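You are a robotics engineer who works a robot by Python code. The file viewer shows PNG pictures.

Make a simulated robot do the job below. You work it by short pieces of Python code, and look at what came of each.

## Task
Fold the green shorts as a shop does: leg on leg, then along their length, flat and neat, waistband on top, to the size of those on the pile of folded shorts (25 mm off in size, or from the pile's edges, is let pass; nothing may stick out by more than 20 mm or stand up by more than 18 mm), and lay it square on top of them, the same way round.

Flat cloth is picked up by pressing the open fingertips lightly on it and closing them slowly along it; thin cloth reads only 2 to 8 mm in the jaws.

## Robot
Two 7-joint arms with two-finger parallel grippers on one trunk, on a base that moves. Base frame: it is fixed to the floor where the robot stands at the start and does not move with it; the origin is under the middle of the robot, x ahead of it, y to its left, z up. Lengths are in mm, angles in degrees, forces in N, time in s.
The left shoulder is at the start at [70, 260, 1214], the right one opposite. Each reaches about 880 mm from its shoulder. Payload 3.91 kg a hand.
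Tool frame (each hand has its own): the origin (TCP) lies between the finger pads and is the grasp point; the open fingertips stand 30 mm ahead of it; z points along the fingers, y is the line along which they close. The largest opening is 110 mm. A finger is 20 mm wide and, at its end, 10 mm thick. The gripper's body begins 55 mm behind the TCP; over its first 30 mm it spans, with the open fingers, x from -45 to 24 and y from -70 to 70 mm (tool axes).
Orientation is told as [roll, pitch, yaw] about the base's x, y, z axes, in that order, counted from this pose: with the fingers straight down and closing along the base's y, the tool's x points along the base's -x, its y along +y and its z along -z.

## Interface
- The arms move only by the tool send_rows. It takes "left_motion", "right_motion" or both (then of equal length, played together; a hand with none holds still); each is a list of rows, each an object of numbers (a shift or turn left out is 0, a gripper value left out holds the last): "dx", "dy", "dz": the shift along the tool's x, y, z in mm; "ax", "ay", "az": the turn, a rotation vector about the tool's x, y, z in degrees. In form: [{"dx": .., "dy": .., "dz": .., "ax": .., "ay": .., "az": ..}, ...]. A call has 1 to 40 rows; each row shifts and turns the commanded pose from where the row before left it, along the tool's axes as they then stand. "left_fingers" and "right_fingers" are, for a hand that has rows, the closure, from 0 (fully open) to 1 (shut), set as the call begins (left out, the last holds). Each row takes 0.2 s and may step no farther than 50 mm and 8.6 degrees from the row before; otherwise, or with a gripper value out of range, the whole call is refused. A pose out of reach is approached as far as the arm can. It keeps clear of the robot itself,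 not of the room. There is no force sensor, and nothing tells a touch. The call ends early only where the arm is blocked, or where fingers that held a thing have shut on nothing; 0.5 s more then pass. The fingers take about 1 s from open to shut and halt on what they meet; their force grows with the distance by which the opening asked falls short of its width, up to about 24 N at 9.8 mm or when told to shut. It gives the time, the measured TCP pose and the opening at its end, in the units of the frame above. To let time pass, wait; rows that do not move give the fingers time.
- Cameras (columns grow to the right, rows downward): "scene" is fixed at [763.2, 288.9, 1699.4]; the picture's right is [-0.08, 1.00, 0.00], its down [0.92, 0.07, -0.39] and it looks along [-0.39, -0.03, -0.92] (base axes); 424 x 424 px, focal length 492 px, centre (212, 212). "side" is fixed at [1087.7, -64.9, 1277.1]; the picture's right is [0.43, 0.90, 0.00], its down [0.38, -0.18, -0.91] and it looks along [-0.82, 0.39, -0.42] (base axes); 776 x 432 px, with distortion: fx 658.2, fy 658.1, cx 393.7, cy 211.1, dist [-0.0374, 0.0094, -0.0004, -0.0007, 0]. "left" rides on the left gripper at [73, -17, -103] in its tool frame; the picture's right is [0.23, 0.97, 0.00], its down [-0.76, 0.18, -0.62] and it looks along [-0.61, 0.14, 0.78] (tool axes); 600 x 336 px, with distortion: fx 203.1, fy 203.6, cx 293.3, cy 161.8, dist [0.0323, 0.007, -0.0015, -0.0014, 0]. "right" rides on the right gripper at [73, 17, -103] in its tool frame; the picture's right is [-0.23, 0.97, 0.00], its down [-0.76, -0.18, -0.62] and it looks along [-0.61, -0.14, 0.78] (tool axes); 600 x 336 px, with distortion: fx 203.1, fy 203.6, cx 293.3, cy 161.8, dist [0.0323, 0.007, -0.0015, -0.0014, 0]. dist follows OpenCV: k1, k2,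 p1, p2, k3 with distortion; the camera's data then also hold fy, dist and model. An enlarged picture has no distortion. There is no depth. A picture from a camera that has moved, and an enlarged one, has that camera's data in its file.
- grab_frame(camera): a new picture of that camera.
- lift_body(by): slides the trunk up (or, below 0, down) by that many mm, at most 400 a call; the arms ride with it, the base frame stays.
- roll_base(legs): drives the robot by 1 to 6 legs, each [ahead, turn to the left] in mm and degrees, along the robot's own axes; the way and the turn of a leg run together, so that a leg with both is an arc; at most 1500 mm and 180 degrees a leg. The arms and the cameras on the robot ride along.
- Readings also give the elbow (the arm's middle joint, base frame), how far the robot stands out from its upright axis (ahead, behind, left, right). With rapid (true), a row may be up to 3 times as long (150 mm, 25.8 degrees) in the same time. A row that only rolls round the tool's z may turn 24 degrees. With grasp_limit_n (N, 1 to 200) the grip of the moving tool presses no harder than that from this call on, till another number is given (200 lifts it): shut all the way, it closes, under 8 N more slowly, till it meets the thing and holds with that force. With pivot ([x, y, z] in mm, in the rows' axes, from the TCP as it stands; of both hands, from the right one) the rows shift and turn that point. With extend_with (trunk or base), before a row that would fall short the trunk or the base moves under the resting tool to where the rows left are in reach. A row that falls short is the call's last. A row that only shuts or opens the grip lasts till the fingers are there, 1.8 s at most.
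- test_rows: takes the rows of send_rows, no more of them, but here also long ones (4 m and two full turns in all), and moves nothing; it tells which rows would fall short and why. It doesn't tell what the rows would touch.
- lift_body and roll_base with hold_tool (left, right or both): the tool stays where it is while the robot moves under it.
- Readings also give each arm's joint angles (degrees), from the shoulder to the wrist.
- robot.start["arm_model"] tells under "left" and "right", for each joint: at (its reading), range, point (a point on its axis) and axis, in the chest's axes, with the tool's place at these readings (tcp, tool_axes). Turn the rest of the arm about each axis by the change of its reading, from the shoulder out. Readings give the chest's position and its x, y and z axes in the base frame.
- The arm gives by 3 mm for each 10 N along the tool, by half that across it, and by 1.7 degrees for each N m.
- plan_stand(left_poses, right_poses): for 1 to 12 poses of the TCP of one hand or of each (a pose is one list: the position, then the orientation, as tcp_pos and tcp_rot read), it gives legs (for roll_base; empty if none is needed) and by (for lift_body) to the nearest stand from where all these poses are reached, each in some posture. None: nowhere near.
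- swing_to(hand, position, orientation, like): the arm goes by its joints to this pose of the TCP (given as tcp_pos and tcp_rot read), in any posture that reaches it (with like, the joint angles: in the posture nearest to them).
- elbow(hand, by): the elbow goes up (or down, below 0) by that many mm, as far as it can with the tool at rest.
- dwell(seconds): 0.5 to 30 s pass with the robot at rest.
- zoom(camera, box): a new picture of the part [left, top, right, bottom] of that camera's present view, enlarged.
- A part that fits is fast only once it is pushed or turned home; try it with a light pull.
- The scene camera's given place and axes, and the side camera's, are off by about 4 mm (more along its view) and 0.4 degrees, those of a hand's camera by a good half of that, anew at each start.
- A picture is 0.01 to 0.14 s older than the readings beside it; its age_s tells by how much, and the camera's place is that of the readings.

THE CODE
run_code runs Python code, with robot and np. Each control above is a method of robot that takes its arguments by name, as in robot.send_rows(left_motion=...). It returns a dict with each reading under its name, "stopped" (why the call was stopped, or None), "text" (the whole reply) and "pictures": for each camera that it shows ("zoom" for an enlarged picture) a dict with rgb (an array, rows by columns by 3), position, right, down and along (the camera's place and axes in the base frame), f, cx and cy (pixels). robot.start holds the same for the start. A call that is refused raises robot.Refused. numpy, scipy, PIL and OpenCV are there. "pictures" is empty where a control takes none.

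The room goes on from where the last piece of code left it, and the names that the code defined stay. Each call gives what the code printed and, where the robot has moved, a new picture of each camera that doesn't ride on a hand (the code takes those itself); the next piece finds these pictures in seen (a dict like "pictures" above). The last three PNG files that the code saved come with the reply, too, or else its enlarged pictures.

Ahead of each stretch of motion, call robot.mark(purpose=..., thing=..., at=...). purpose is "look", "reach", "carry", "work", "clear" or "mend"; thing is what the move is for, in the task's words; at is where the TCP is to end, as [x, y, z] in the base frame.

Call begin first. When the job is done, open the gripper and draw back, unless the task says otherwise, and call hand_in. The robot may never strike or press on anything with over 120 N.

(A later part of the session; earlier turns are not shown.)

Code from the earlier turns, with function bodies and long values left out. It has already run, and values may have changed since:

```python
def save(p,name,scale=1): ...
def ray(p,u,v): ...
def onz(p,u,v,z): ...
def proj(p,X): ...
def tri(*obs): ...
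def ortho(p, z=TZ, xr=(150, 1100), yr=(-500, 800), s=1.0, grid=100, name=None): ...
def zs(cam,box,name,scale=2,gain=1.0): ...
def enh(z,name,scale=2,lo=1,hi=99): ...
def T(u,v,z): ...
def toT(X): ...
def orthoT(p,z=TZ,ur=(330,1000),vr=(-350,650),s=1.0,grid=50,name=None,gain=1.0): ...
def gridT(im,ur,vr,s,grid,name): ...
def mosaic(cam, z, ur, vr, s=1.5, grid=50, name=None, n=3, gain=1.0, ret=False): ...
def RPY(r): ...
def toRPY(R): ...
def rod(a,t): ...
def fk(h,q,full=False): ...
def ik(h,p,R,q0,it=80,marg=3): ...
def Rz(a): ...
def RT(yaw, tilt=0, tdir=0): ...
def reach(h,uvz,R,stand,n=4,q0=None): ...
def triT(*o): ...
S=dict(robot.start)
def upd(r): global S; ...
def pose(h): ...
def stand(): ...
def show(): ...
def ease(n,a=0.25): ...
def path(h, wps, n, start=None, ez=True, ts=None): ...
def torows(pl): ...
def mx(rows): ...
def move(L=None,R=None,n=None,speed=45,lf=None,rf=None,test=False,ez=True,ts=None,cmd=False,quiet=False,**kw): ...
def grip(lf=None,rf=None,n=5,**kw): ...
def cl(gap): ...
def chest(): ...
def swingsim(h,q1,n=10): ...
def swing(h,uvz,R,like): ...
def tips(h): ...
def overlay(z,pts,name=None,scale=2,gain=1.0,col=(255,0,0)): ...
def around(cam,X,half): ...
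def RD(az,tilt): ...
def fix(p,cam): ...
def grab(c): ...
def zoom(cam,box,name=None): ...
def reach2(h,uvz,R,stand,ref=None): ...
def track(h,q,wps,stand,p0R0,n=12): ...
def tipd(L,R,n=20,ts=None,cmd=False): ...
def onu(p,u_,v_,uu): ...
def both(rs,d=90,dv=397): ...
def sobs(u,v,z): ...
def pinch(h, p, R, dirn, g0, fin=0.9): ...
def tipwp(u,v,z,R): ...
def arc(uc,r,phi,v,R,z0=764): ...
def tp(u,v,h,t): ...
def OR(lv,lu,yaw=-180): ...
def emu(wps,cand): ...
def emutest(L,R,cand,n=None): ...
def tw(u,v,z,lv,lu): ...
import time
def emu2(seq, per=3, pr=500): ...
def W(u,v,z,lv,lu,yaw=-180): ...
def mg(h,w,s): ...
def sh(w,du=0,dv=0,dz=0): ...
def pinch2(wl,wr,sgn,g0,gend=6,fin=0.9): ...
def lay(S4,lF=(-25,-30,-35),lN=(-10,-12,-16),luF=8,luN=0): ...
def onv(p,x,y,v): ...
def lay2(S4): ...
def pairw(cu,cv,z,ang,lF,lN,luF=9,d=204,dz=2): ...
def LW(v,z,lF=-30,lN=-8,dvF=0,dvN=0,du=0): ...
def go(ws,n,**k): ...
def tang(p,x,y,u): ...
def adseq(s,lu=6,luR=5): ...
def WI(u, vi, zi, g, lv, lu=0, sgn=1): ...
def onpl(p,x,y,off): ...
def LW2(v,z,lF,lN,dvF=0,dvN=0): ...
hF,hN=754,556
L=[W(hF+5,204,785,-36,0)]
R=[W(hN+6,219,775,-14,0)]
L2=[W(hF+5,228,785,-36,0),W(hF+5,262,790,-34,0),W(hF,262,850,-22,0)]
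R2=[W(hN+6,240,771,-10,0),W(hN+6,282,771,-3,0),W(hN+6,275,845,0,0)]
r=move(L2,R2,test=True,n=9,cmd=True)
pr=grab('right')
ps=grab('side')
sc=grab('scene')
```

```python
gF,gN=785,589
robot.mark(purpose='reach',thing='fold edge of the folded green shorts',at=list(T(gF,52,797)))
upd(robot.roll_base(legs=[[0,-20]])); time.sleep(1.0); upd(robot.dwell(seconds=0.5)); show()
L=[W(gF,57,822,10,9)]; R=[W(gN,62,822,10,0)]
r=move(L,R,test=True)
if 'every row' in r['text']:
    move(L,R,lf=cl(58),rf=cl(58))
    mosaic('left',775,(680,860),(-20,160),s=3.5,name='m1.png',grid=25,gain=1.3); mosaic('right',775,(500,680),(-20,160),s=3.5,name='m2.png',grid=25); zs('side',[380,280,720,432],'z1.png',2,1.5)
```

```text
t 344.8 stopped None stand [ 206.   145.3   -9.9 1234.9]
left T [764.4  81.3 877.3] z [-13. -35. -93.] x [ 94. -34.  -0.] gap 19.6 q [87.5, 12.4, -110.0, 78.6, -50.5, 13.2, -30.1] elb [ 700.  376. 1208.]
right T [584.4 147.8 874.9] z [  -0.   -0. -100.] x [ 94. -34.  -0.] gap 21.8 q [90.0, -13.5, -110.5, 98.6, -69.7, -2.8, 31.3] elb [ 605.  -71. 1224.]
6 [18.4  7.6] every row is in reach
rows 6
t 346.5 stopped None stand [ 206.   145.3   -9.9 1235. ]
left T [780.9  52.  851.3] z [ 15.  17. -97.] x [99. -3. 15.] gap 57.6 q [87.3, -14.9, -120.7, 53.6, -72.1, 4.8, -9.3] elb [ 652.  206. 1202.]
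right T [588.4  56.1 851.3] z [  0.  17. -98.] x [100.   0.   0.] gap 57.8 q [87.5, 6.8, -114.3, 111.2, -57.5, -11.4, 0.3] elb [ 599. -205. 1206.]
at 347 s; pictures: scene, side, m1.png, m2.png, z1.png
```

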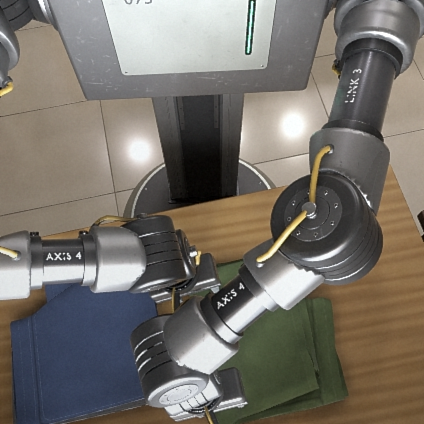

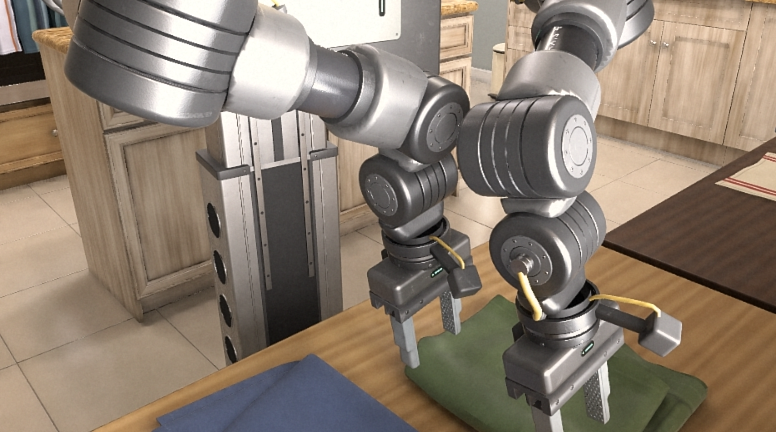

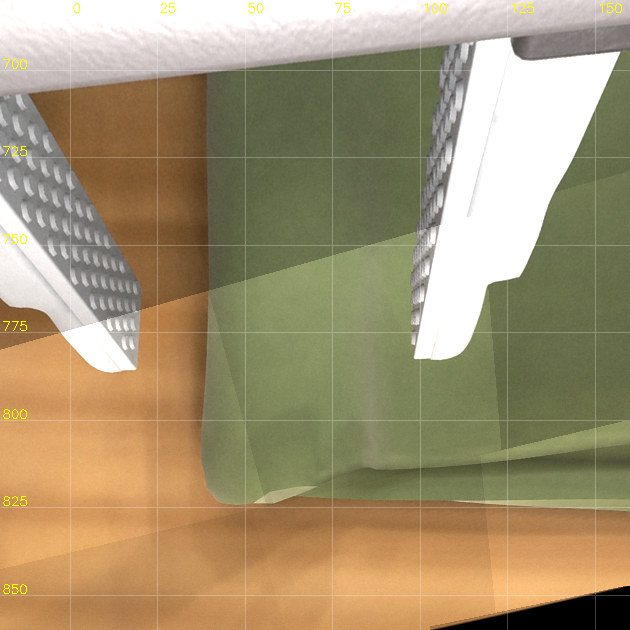

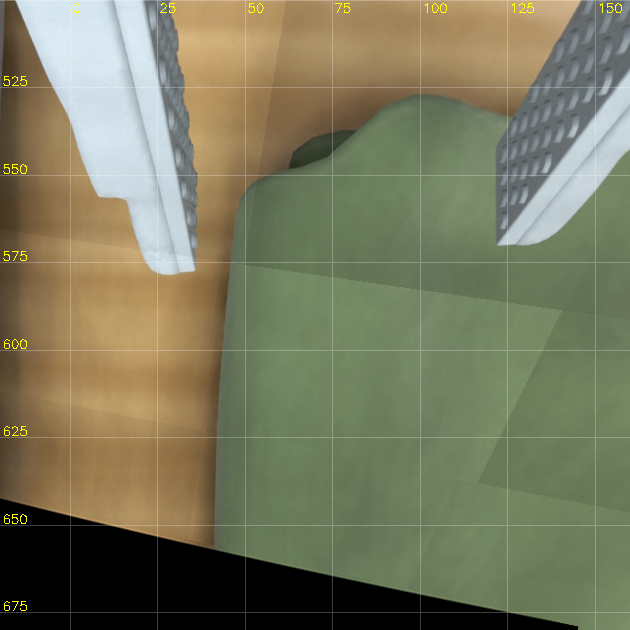

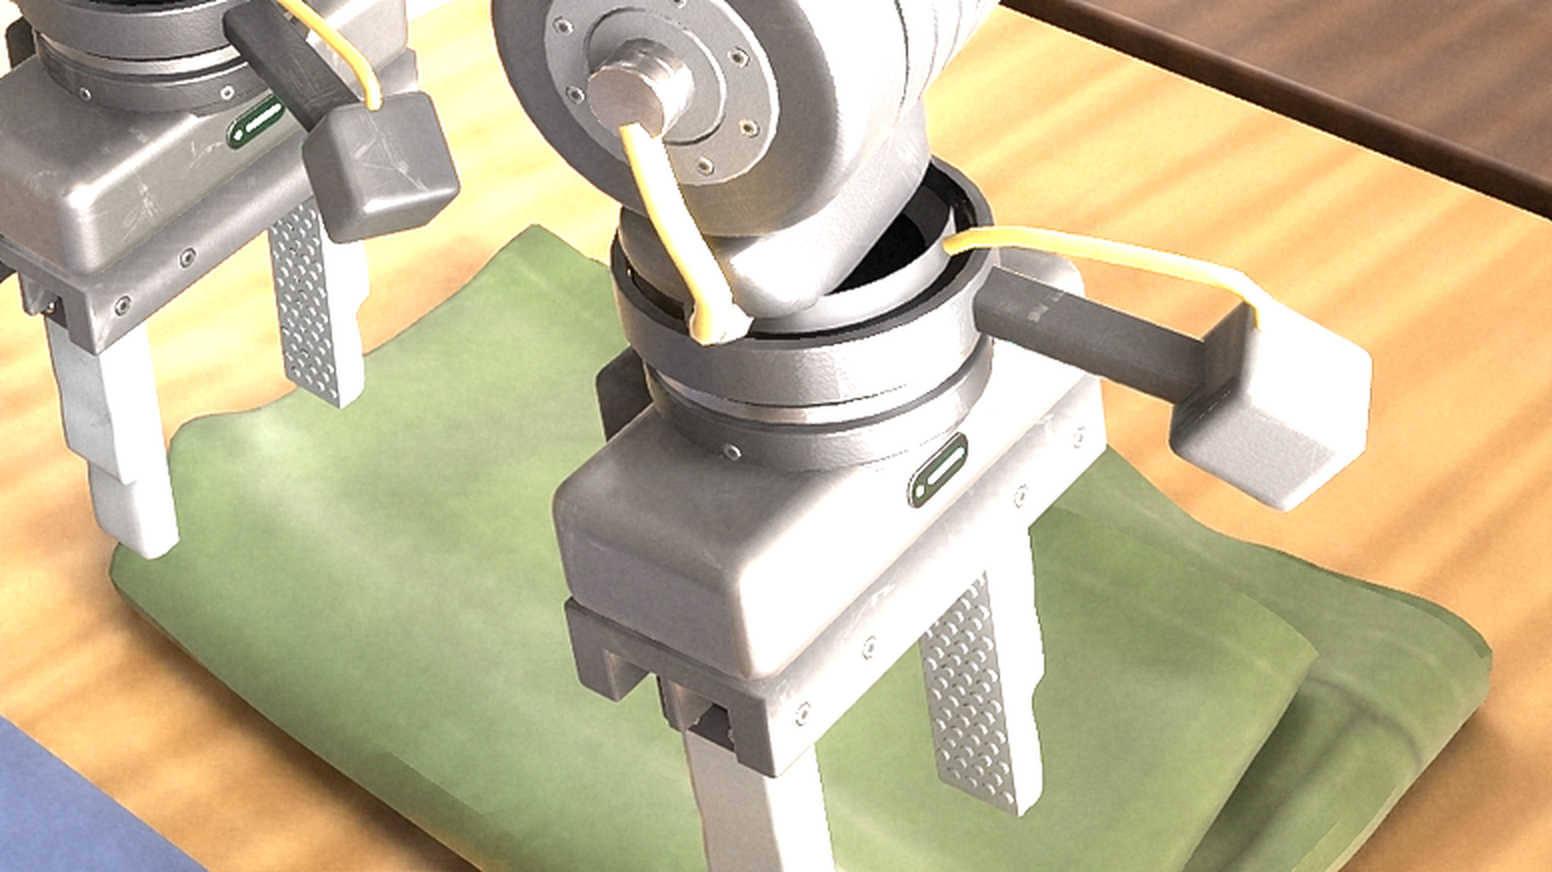

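```python
show()
print(stand())
```

```text
t 346.5 stopped None stand [ 206.   145.3   -9.9 1235. ]
left T [780.9  52.  851.3] z [ 15.  17. -97.] x [99. -3. 15.] gap 57.6 q [87.3, -14.9, -120.7, 53.6, -72.1, 4.8, -9.3] elb [ 652.  206. 1202.]
right T [588.4  56.1 851.3] z [  0.  17. -98.] x [100.   0.   0.] gap 57.8 q [87.5, 6.8, -114.3, 111.2, -57.5, -11.4, 0.3] elb [ 599. -205. 1206.]
(np.float64(205.99029260845325), np.float64(145.34132017799968), np.float64(-9.92886315405704), 1235.0)
at 347 s; pictures: none, as the robot has not moved
```

```python
save(grab('left'),'l.png',1.6); save(grab('right'),'r.png',1.6)
mosaic('scene',780,(400,880),(-350,350),s=1.5,name='m.png')
```

```text
at 347 s; pictures: l.png, r.png, m.png
```

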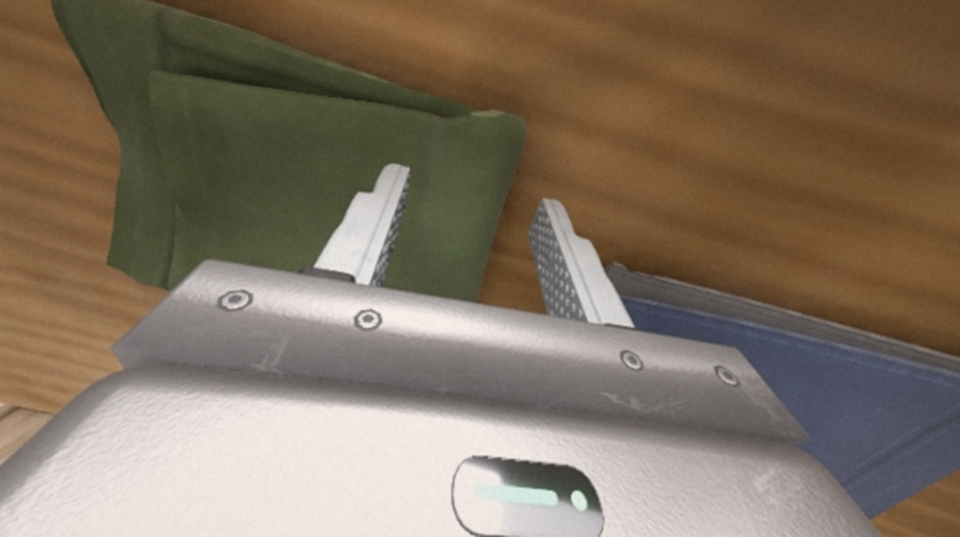

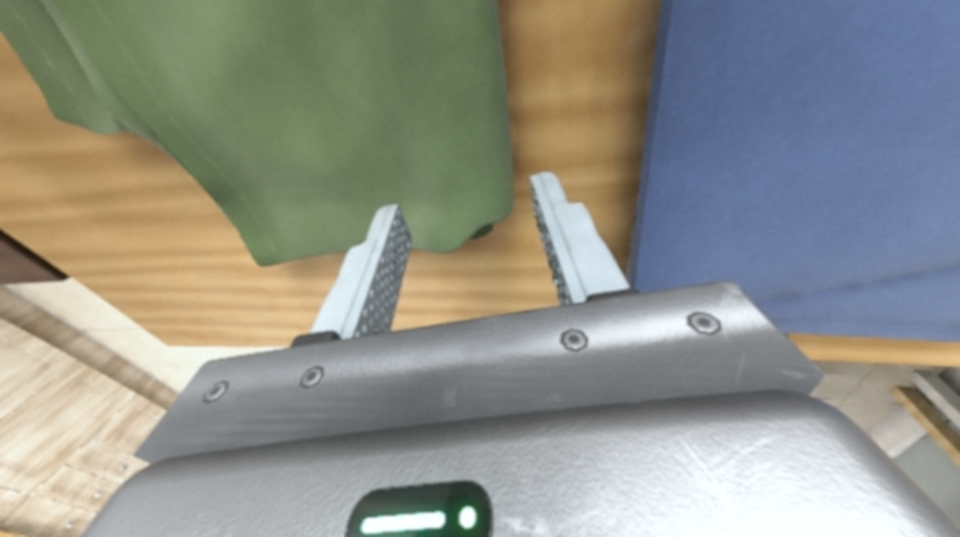

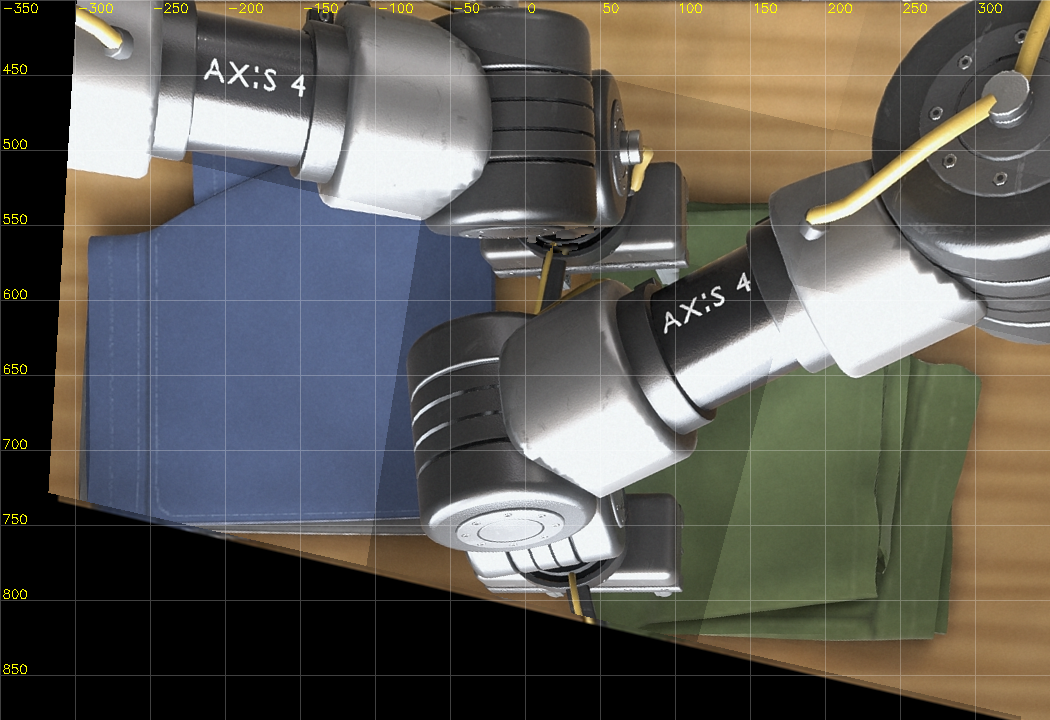

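```python
wl=W(785,57.5,766.2,10,9); wr=W(589,62.5,764.6,10,0)
robot.mark(purpose='reach',thing='green shorts (the fold)',at=list(T(*wl[0])))
move([wl],[wr],n=5,cmd=True)
save(grab('left'),'l.png',1.4); save(grab('right'),'r.png',1.4)
```

```text
rows 5
t 347.8 stopped None stand [ 206.1  145.3   -9.9 1235.5]
left T [780.8  51.7 797.5] z [ 16.  18. -97.] x [99. -3. 15.] gap 57.2 q [80.4, -18.3, -125.7, 43.5, -68.2, 5.1, -13.1] elb [ 634.  189. 1159.]
right T [589.2  56.9 796.4] z [  0.  17. -99.] x [100.  -0.   0.] gap 57.8 q [81.5, 5.6, -118.2, 104.3, -53.4, -14.6, -5.6] elb [ 595. -198. 1165.]
OFF left [ 0.5 -0.7  2.1]
OFF right [ 0.2 -0.4  2.3]
at 348 s; pictures: scene, side, l.png, r.png
```

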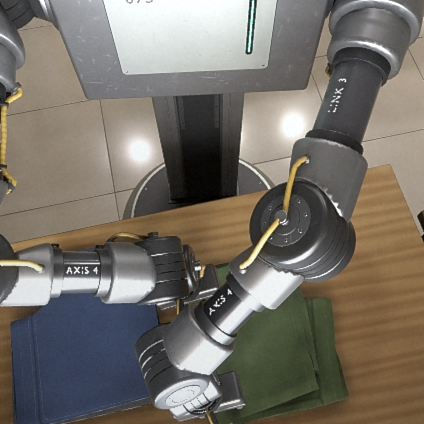

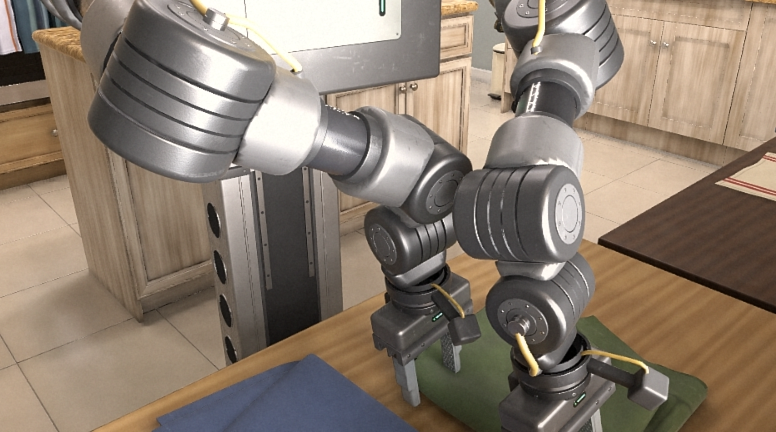

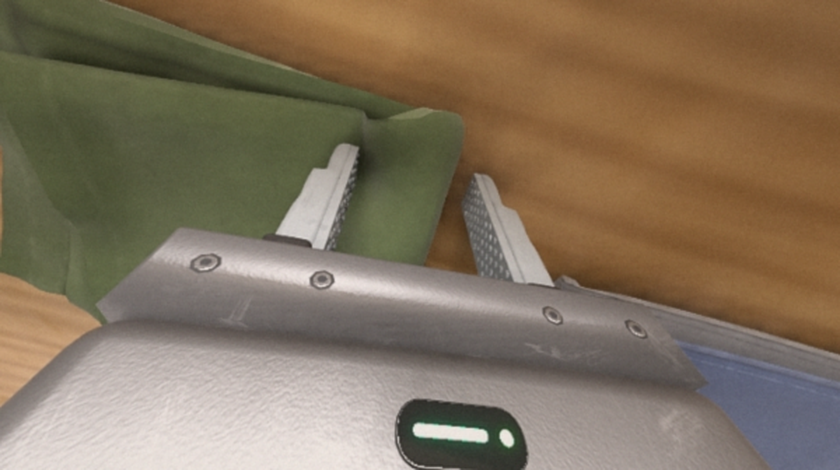

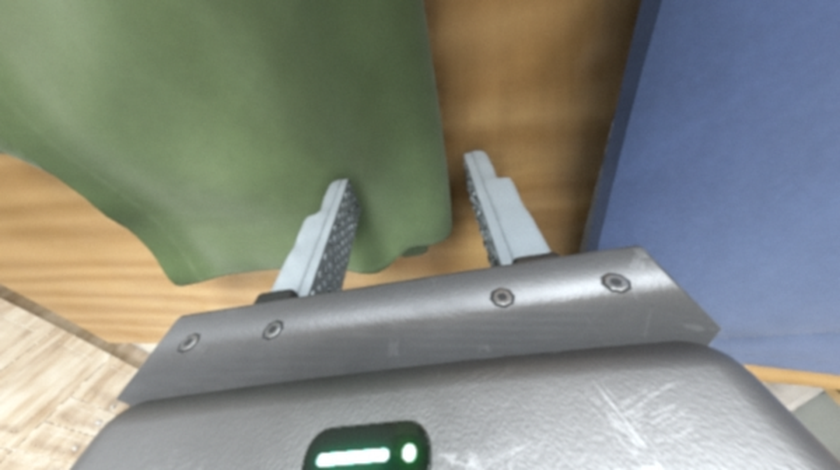

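```python
a=0.9*12; b=0.9*23.5
move([sh(wl,0,a,0.5)],[sh(wr,0,a,0.5)],n=2,cmd=True,lf=cl(34),rf=cl(34),quiet=True)
move([sh(wl,0,b,2)],[sh(wr,0,b,2)],n=2,cmd=True,lf=1,rf=1)
save(grab('left'),'l.png',1.4); save(grab('right'),'r.png',1.4)
```

```text
rows 2
t 351.2 stopped None stand [ 206.   145.3   -9.8 1235.3]
left T [780.2  72.6 799.4] z [ 15.  18. -97.] x [99. -3. 15.] gap 8.5 q [81.7, -13.8, -123.7, 51.0, -68.3, 2.2, -11.2] elb [ 650.  214. 1166.]
right T [589.1  78.6 798.5] z [  0.  18. -98.] x [100.  -0.   0.] gap 11.9 q [81.1, 3.1, -117.1, 102.8, -54.0, -14.2, -4.3] elb [ 597. -180. 1162.]
OFF left [-0.1 -0.9  2. ]
OFF right [0.1 0.2 2.4]
at 351 s; pictures: scene, side, l.png, r.png
```

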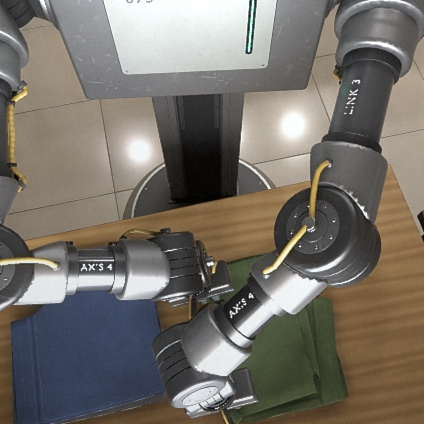

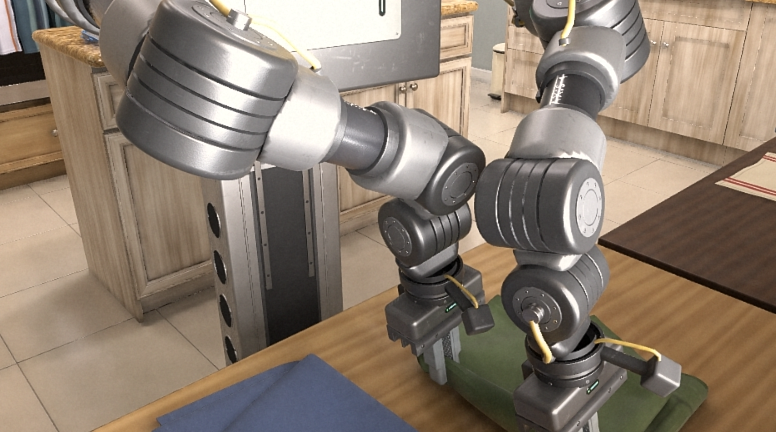

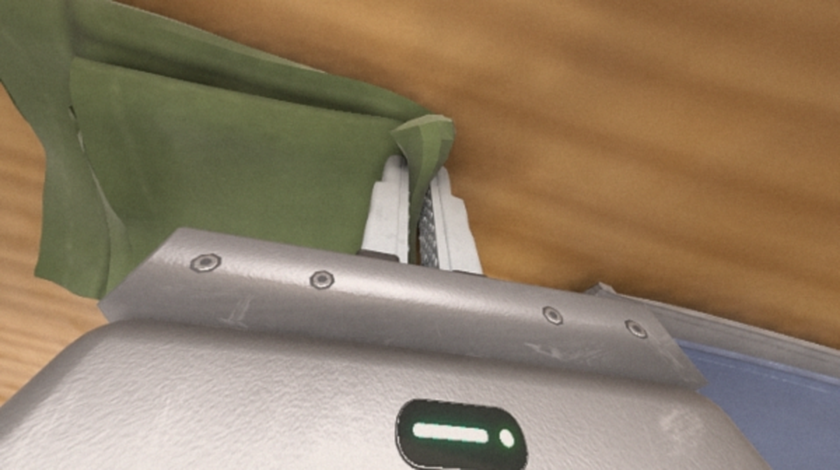

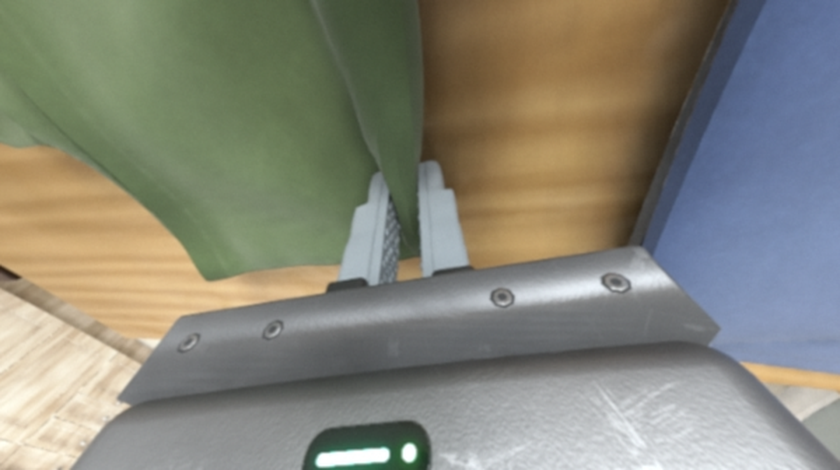

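```python
ws=[(W(782,95,850,8,9),W(585,100,848,8,0)),
    (W(770,105,960,3,9),W(572,110,958,3,0)),
    (W(755,80,1077,-4,9),W(557,85,1075,-2,0))]
print(tipd([w[0] for w in ws],[w[1] for w in ws],cmd=True))
r=move([w[0] for w in ws],[w[1] for w in ws],n=14,cmd=True,test=True)
print(S['left_finger_gap'],S['right_finger_gap'])
```

```text
[196. 196. 196. 196. 197. 197. 197. 197. 198. 198. 198. 198. 198. 198. 198. 198. 198. 198. 198. 198. 198.]
14 [27.   1.6] every row is in reach
8.5 11.9
at 351 s; pictures: scene, side
```

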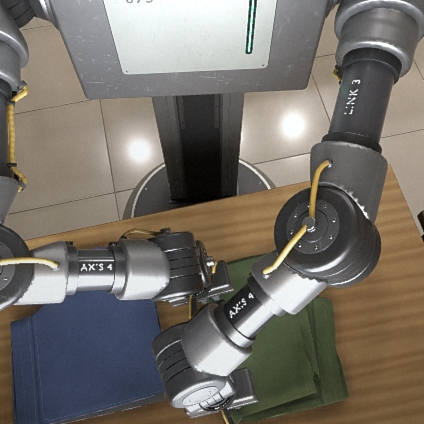

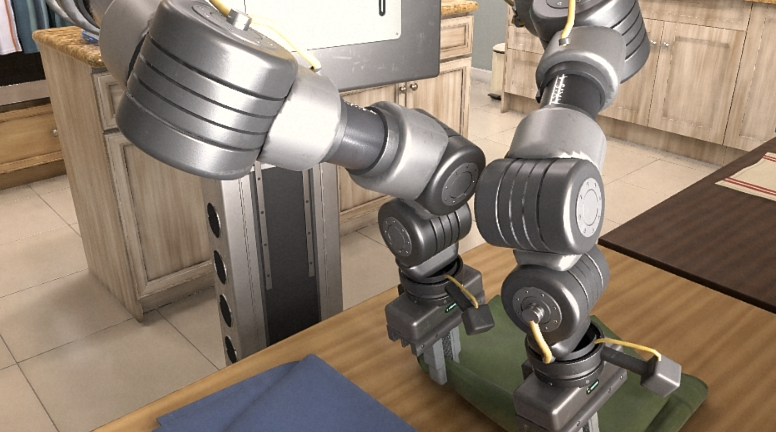

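```python
ws=[(W(785,95,850,8,9),W(588,100,848,8,0)),
    (W(784,108,960,3,9),W(586,113,958,3,0)),
    (W(775,85,1077,-4,9),W(577,88,1075,-2,0))]
robot.mark(purpose='carry',thing='green shorts',at=list(T(*ws[-1][0][0])))
go(ws,14,cmd=True)
save(grab('left'),'l.png',1.4); save(grab('right'),'r.png',1.4)
ps=grab('side'); save(ps,'s.png',1.6)
```

```text
14 [27.   1.6] every row is in reach
rows 14
t 354.5 stopped None stand [ 206.   145.3   -9.9 1235.1]
left T [ 770.6   86.6 1106. ] z [ 15.  -7. -99.] x [99.  1. 15.] gap 8.3 q [118.8, 4.4, -111.1, 88.3, -68.6, 20.0, 5.0] elb [ 654.  331. 1408.]
right T [ 577.4   88.7 1104.3] z [  -0.   -3. -100.] x [100.  -0.  -0.] gap 10.6 q [123.3, -1.8, -99.6, 115.2, -67.2, 26.1, 18.9] elb [ 550. -136. 1438.]
at 356 s; pictures: scene, side, l.png, r.png, s.png
```

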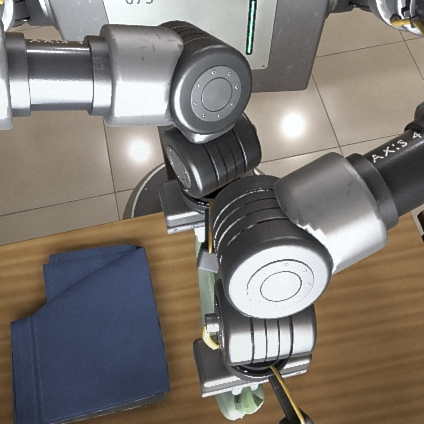

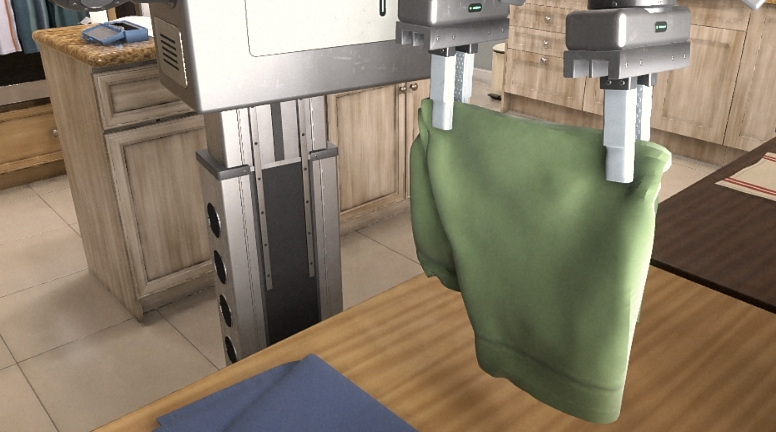

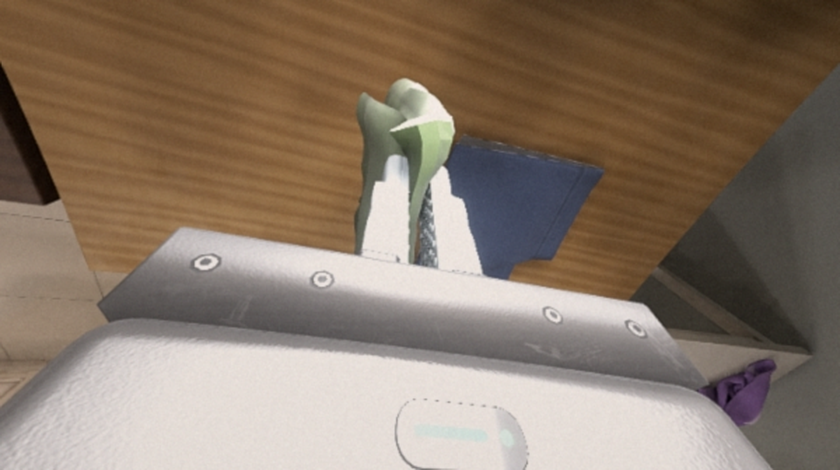

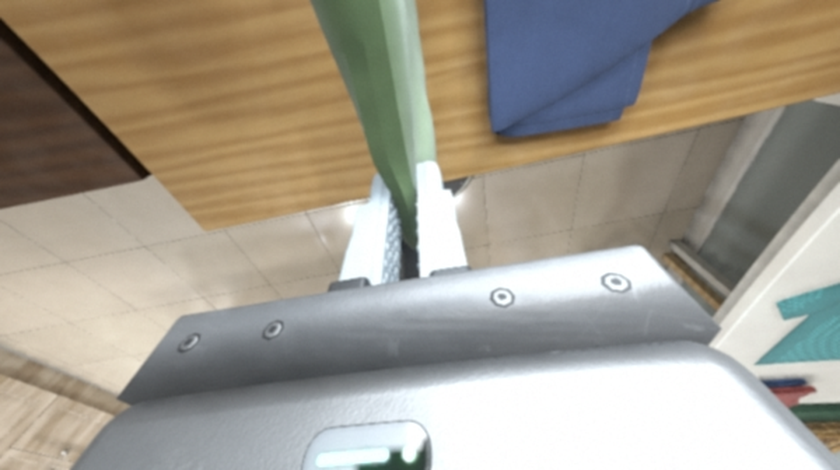

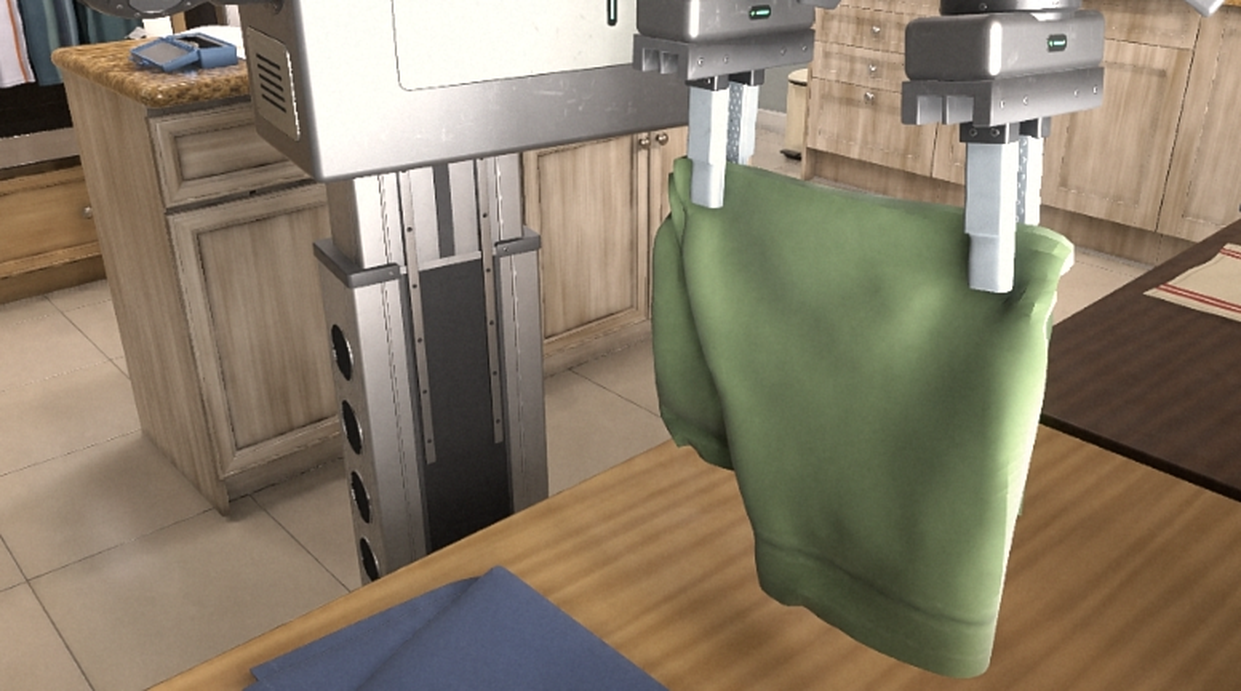

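```python
for nm,(x,y) in dict(bandfar=(612,422),bandfar2=(620,412),bandnear=(480,368),bandmid=(545,402),hemnear=(424,277),hem2=(457,292),topnear=(424,99),topfar=(668,148),topmid=(540,122),tipN=(442,129),tipF=(620,182),hip=(409,170)).items():
    print(nm,[onv(ps,x,y,v) for v in (70,80,90,105)])
zs('side',(390,70,700,432),'z1.png',1.6)
zs('left',(220,30,380,150),'z2.png',1.2)
zs('scene',(170,340,300,424),'z3.png',1.5)
```

```text
bandfar [array([809.,  70., 845.]), array([805.,  80., 835.]), array([800.,  90., 826.]), array([794., 105., 812.])]
bandfar2 [array([815.,  70., 860.]), array([811.,  80., 851.]), array([806.,  90., 843.]), array([800., 105., 829.])]
bandnear [array([651.,  70., 816.]), array([643.,  80., 806.]), array([635.,  90., 796.]), array([623., 105., 782.])]
bandmid [array([736.,  70., 823.]), array([730.,  80., 813.]), array([725.,  90., 803.]), array([716., 105., 788.])]
hemnear [array([561.,  70., 894.]), array([552.,  80., 886.]), array([542.,  90., 878.]), array([528., 105., 865.])]
hem2 [array([612.,  70., 897.]), array([603.,  80., 889.]), array([595.,  90., 881.]), array([582., 105., 869.])]
topnear [array([ 556.,   70., 1101.]), array([ 546.,   80., 1097.]), array([ 536.,   90., 1094.]), array([ 522.,  105., 1088.])]
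topfar [array([ 813.,   70., 1116.]), array([ 809.,   80., 1112.]), array([ 805.,   90., 1109.]), array([ 798.,  105., 1103.])]
topmid [array([ 697.,   70., 1109.]), array([ 690.,   80., 1106.]), array([ 684.,   90., 1102.]), array([ 674.,  105., 1097.])]
tipN [array([ 582.,   70., 1076.]), array([ 573.,   80., 1071.]), array([ 563.,   90., 1067.]), array([ 550.,  105., 1060.])]
tipF [array([ 779.,   70., 1078.]), array([ 774.,   80., 1073.]), array([ 769.,   90., 1069.]), array([ 762.,  105., 1062.])]
hip [array([ 535.,   70., 1018.]), array([ 525.,   80., 1012.]), array([ 515.,   90., 1007.]), array([499., 105., 998.])]
at 359 s; pictures: z1.png, z2.png, z3.png
```

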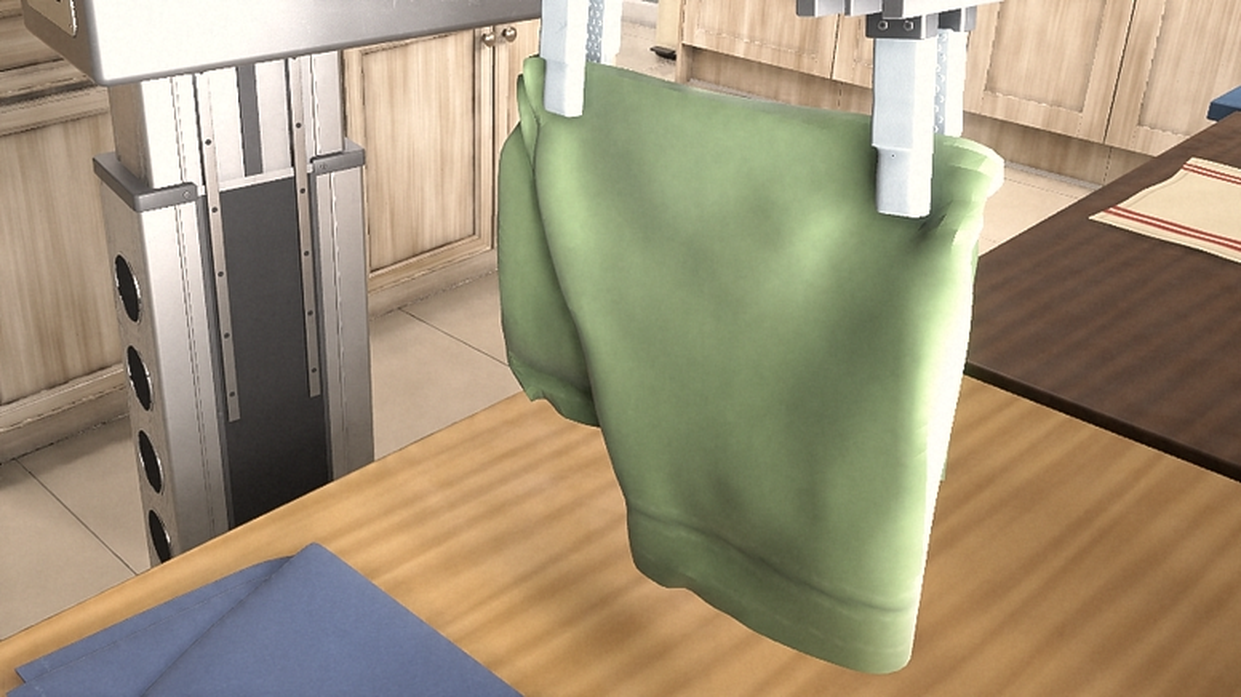

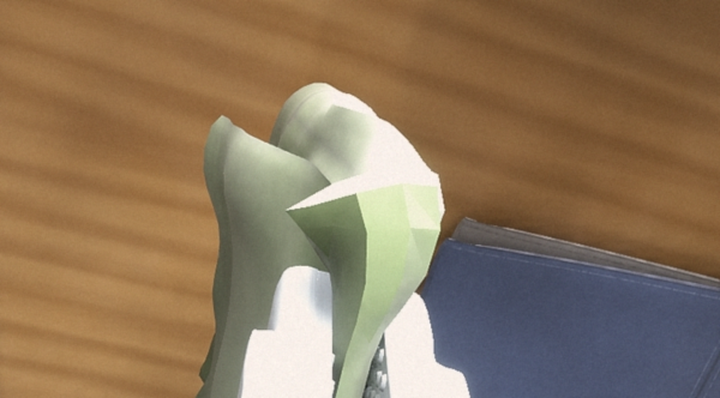

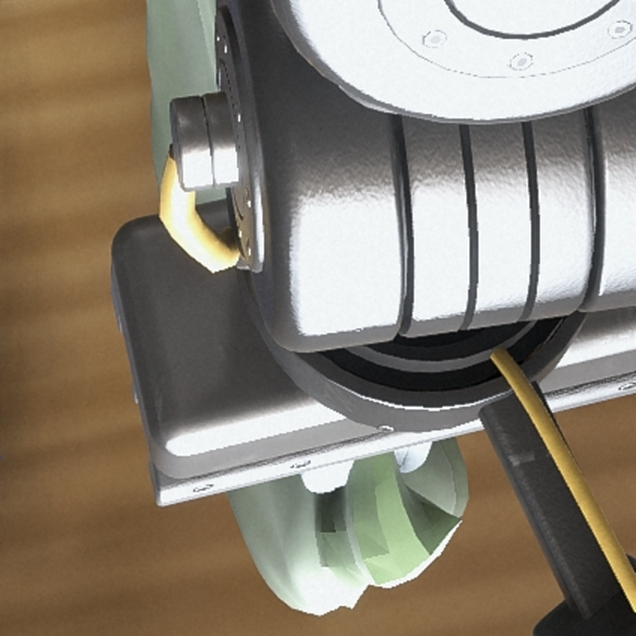

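```python
robot.mark(purpose='carry',thing='green shorts',at=list(T(700,-145,1106)))
upd(robot.roll_base(legs=[[0,-24.7]]))
time.sleep(0.8)
ps=grab('side'); pc=grab('scene')
r=robot.grab_frame(camera='left'); upd(r); show()
save(grab('left'),'l.png',1.4); save(grab('right'),'r.png',1.4); save(ps,'s.png',1.6)
```

```text
t 361.3 stopped None stand [ 205.8  146.7  -35.1 1235.1]
left T [ 694.2 -143.8 1106.1] z [ 11. -13. -99.] x [ 90. -40.  15.] gap 8.1 q [118.7, 4.4, -111.1, 88.2, -68.6, 20.0, 5.0] elb [ 691.  127. 1408.]
right T [ 519.5  -60.9 1104.5] z [  -1.   -3. -100.] x [ 91. -42.   0.] gap 10.4 q [123.4, -1.9, -99.6, 115.1, -67.3, 26.1, 18.8] elb [ 400. -254. 1438.]
at 363 s; pictures: scene, side, l.png, r.png, s.png
```

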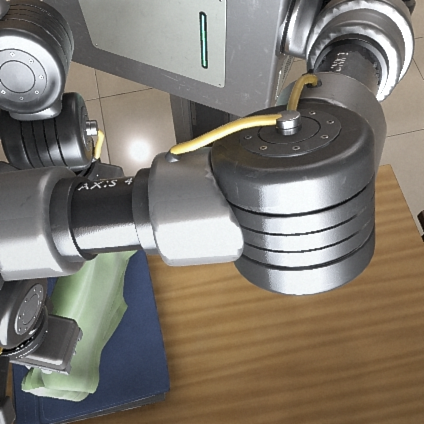

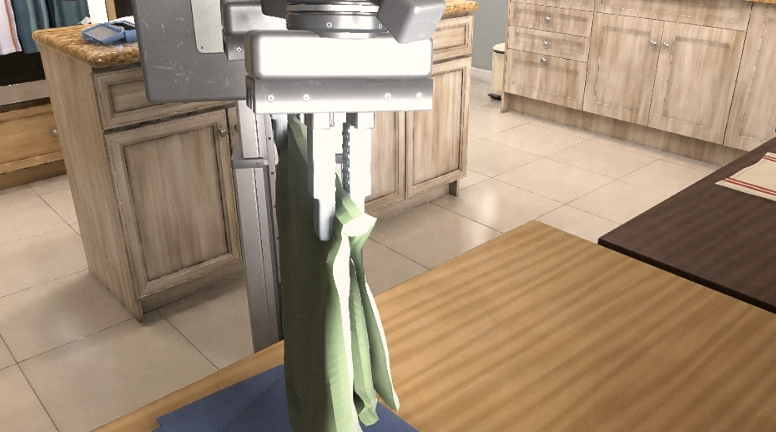

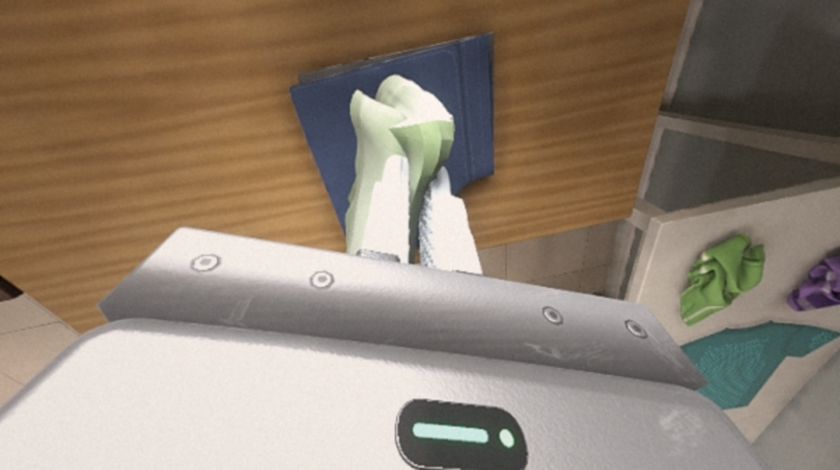

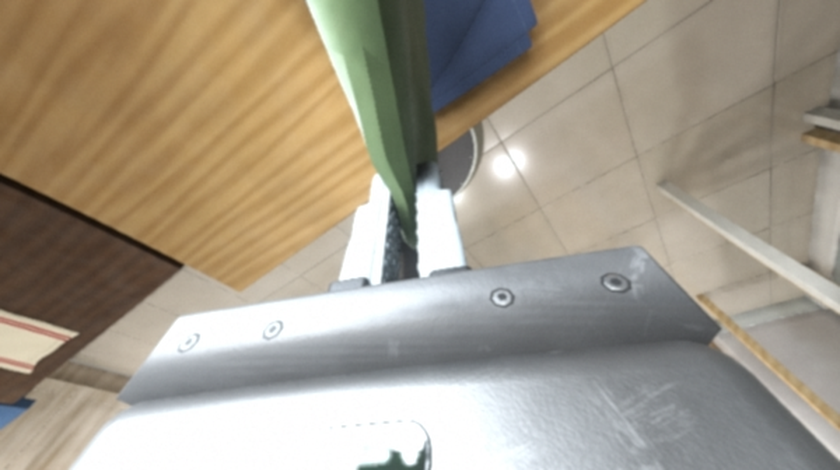

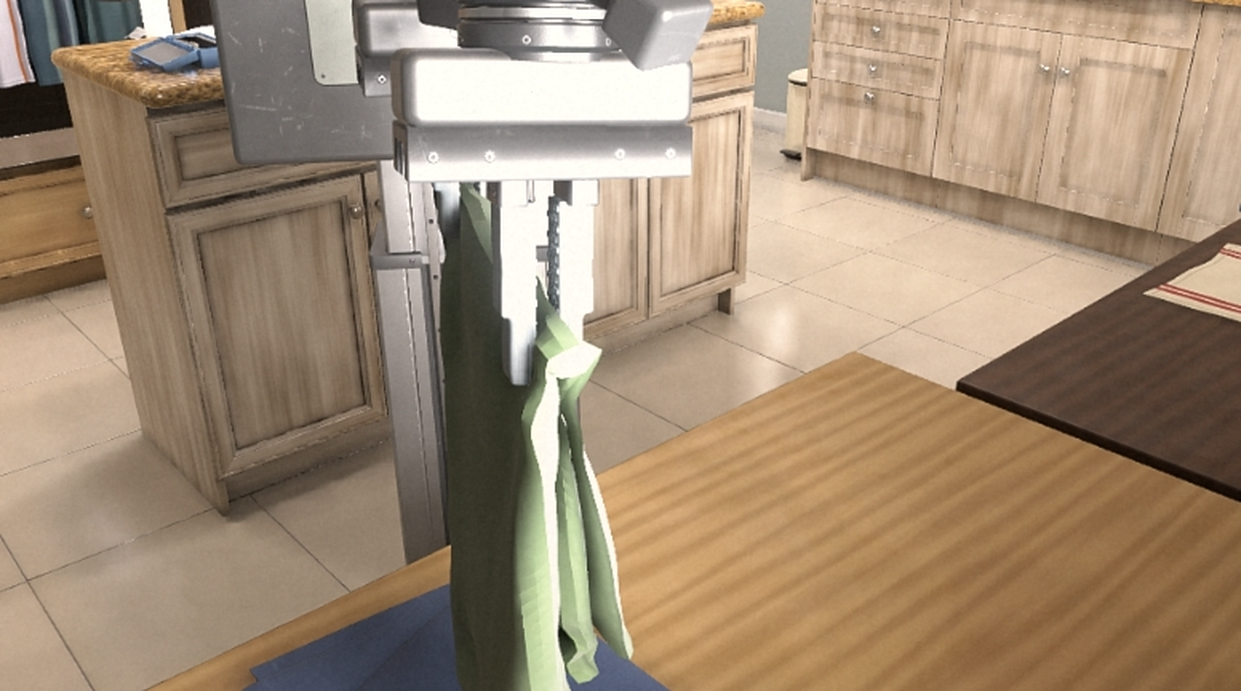

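```python
z1=zs('side',(280,200,440,432),'z1.png',1.6)
z2=zs('scene',(0,230,160,424),'z2.png',1.5)
z3=zs('left',(220,30,380,150),'z3.png',1.2)
print(z1['rgb'].shape,z2['rgb'].shape,z3['rgb'].shape)
```

```text
(436, 776, 3) (424, 424, 3) (332, 600, 3)
at 364 s; pictures: z1.png, z2.png, z3.png
```

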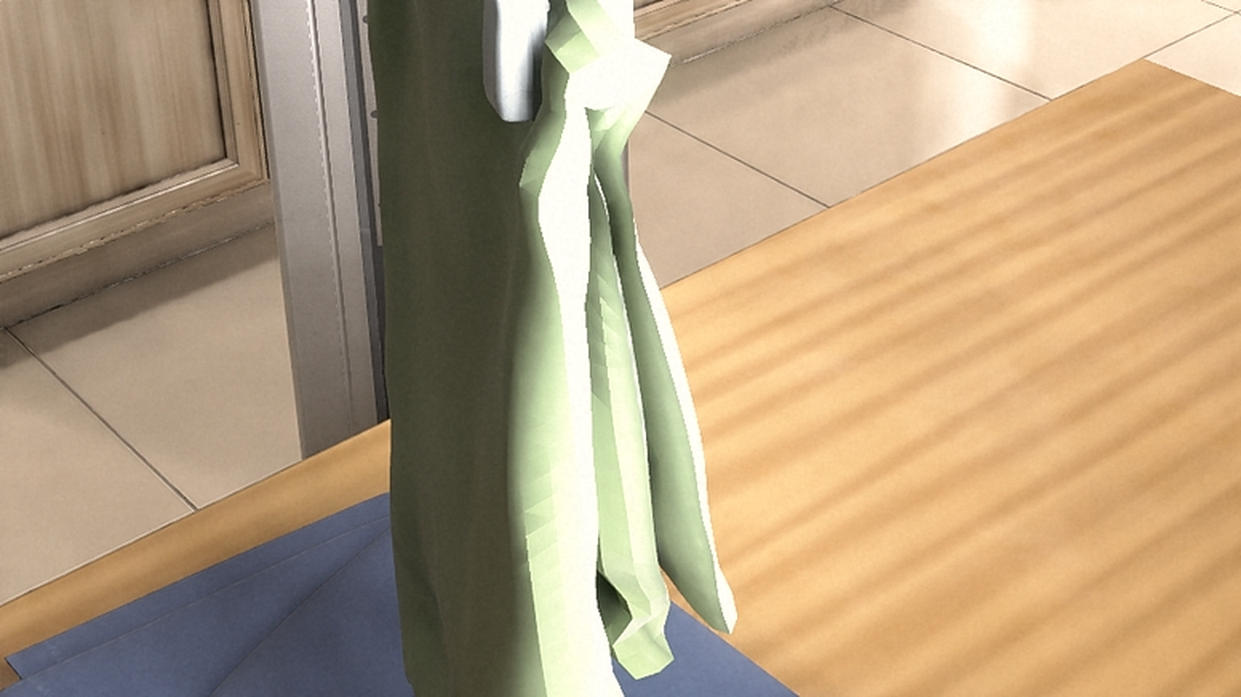

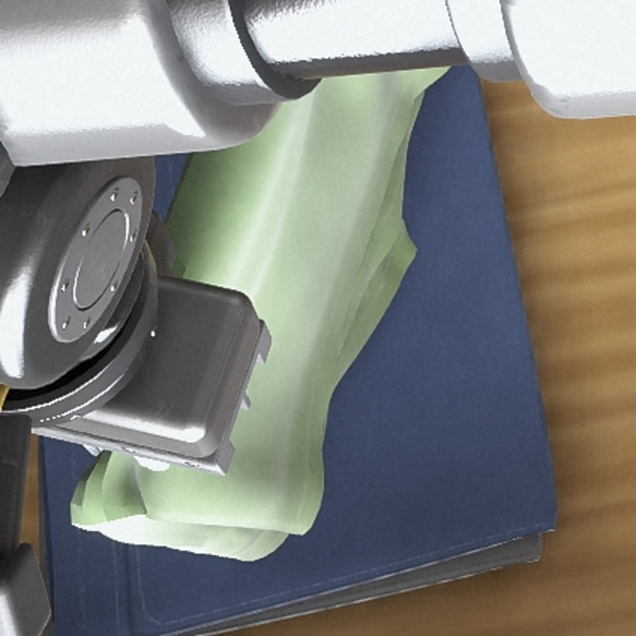

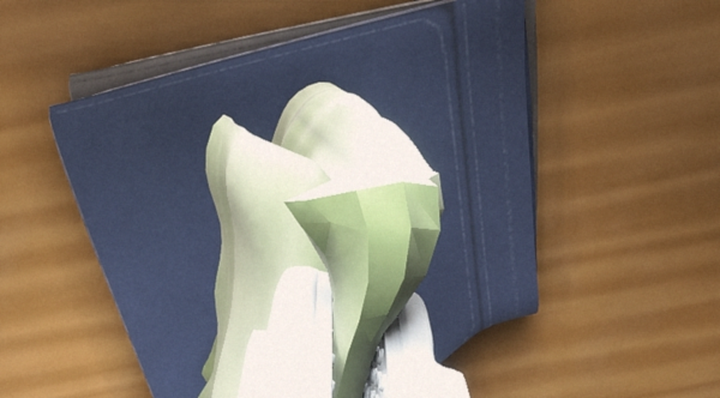

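```python
print('far hem',triT((z1,732/1.6,632/1.6),(z2,303/1.5,534/1.5),(z3,224/1.2,116/1.2)))
print('far band',triT((z2,255/1.5,560/1.5),(z3,322/1.2,84/1.2)))
print('inner hem',[onv(z1,650/1.6,675/1.6,v) for v in(-150,-140,-130,-120)])
print(np.array([toT(p) for p in tips('left')]).mean(0),np.array([toT(p) for p in tips('right')]).mean(0))
zs('side',(330,360,410,432),'z1.png',1.2,0.8)
```

```text
far hem (array([ 729.4, -127.8,  927.8]), [2.2, 1.9, 0.5])
far band (array([ 725.9, -173.3,  827. ]), [1.6, 1.6])
inner hem [array([ 719., -150.,  921.]), array([ 708., -140.,  907.]), array([ 696., -130.,  893.]), array([ 684., -120.,  878.])]
[ 697.5 -147.6 1076.5] [ 519.   -61.8 1074.5]
at 364 s; pictures: z1.png
```

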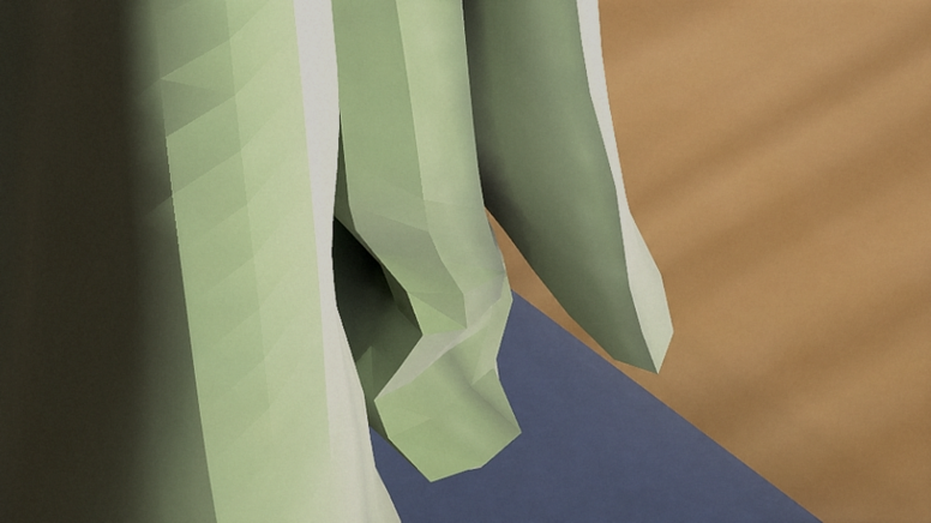

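```python
pl=grab('left')
for xy in [(690,10),(665,120),(640,215)]:
    print(toT(onz(pl,xy[0]/1.4,xy[1]/1.4,760)).round())
for xy in [(415,255),(450,70),(303,534)]:
    for z in (880,900,928):
        p=toT(onz(z2,xy[0]/1.5,xy[1]/1.5,z)); d=p[:2]-np.array([697.5,-147.6]); print(xy,z,(d@[0.901,-0.433]).round(),(d@[0.433,0.901]).round())
F,N=711,513
for v,l in [(-400,-30),(-430,-35),(-450,-40),(-470,-45)]:
    a,b=LW(v,1050,l,-8)
    print(v,l); move([a],[b],n=16,test=True)
```

```text
[ 709. -574.  760.]
[ 564. -584.  760.]
[ 382. -585.  760.]
(415, 255) 880 -120.0 36.0
(415, 255) 900 -116.0 40.0
(415, 255) 928 -111.0 46.0
(450, 70) 880 -220.0 26.0
(450, 70) 900 -214.0 30.0
(450, 70) 928 -206.0 37.0
(303, 534) 880 21.0 22.0
(303, 534) 900 21.0 27.0
(303, 534) 928 21.0 33.0
-400 -30
16 [25.   2.7] left hand would fall short: row 15, 16 (row 15: joint 2 at its end (1 is at the shoulder); short by 5.0 mm and 1.0 degrees; no clear posture reaches the last pose from here; it does with the base 100.0 mm ahead and 0.0 to the left; it does with the tool turned by [-7.0, -13.0, 4.0] degrees about the base axes; with extend_with the robot looks for a place from which the rows are in reach)
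-430 -35
16 [27.3  2.9] left hand would fall short: row 14, 15, 16 (row 14: joint 2 at its end (1 is at the shoulder); short by 6.0 mm and 1.0 degrees; no clear posture reaches the last pose from here; it does with the base 100.0 mm ahead and 0.0 to the left; it does with the tool turned by [-14.0, -25.0, 9.0] degrees about the base axes; with extend_with the robot looks for a place from which the rows are in reach)
-450 -40
16 [28.8  3.2] left hand would fall short: row 14, 15, 16 (row 14: joint 2 at its end (1 is at the shoulder); short by 7.0 mm and 1.0 degrees; no clear posture reaches the last pose from here; it does with the base 100.0 mm ahead and 0.0 to the left; it does with the tool turned by [-14.0, -24.0, 11.0] degrees about the base axes; with extend_with the robot looks for a place from which the rows are in reach)
-470 -45
16 [30.3  3.5] left hand would fall short: row 14, 15, 16 (row 14: joint 2 at its end (1 is at the shoulder); short by 9.0 mm and 1.0 degrees; no clear posture reaches the last pose from here; it does with the base 100.0 mm ahead and 0.0 to the left; with extend_with the robot looks for a place from which the rows are in reach)
at 364 s; pictures: scene, side
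```

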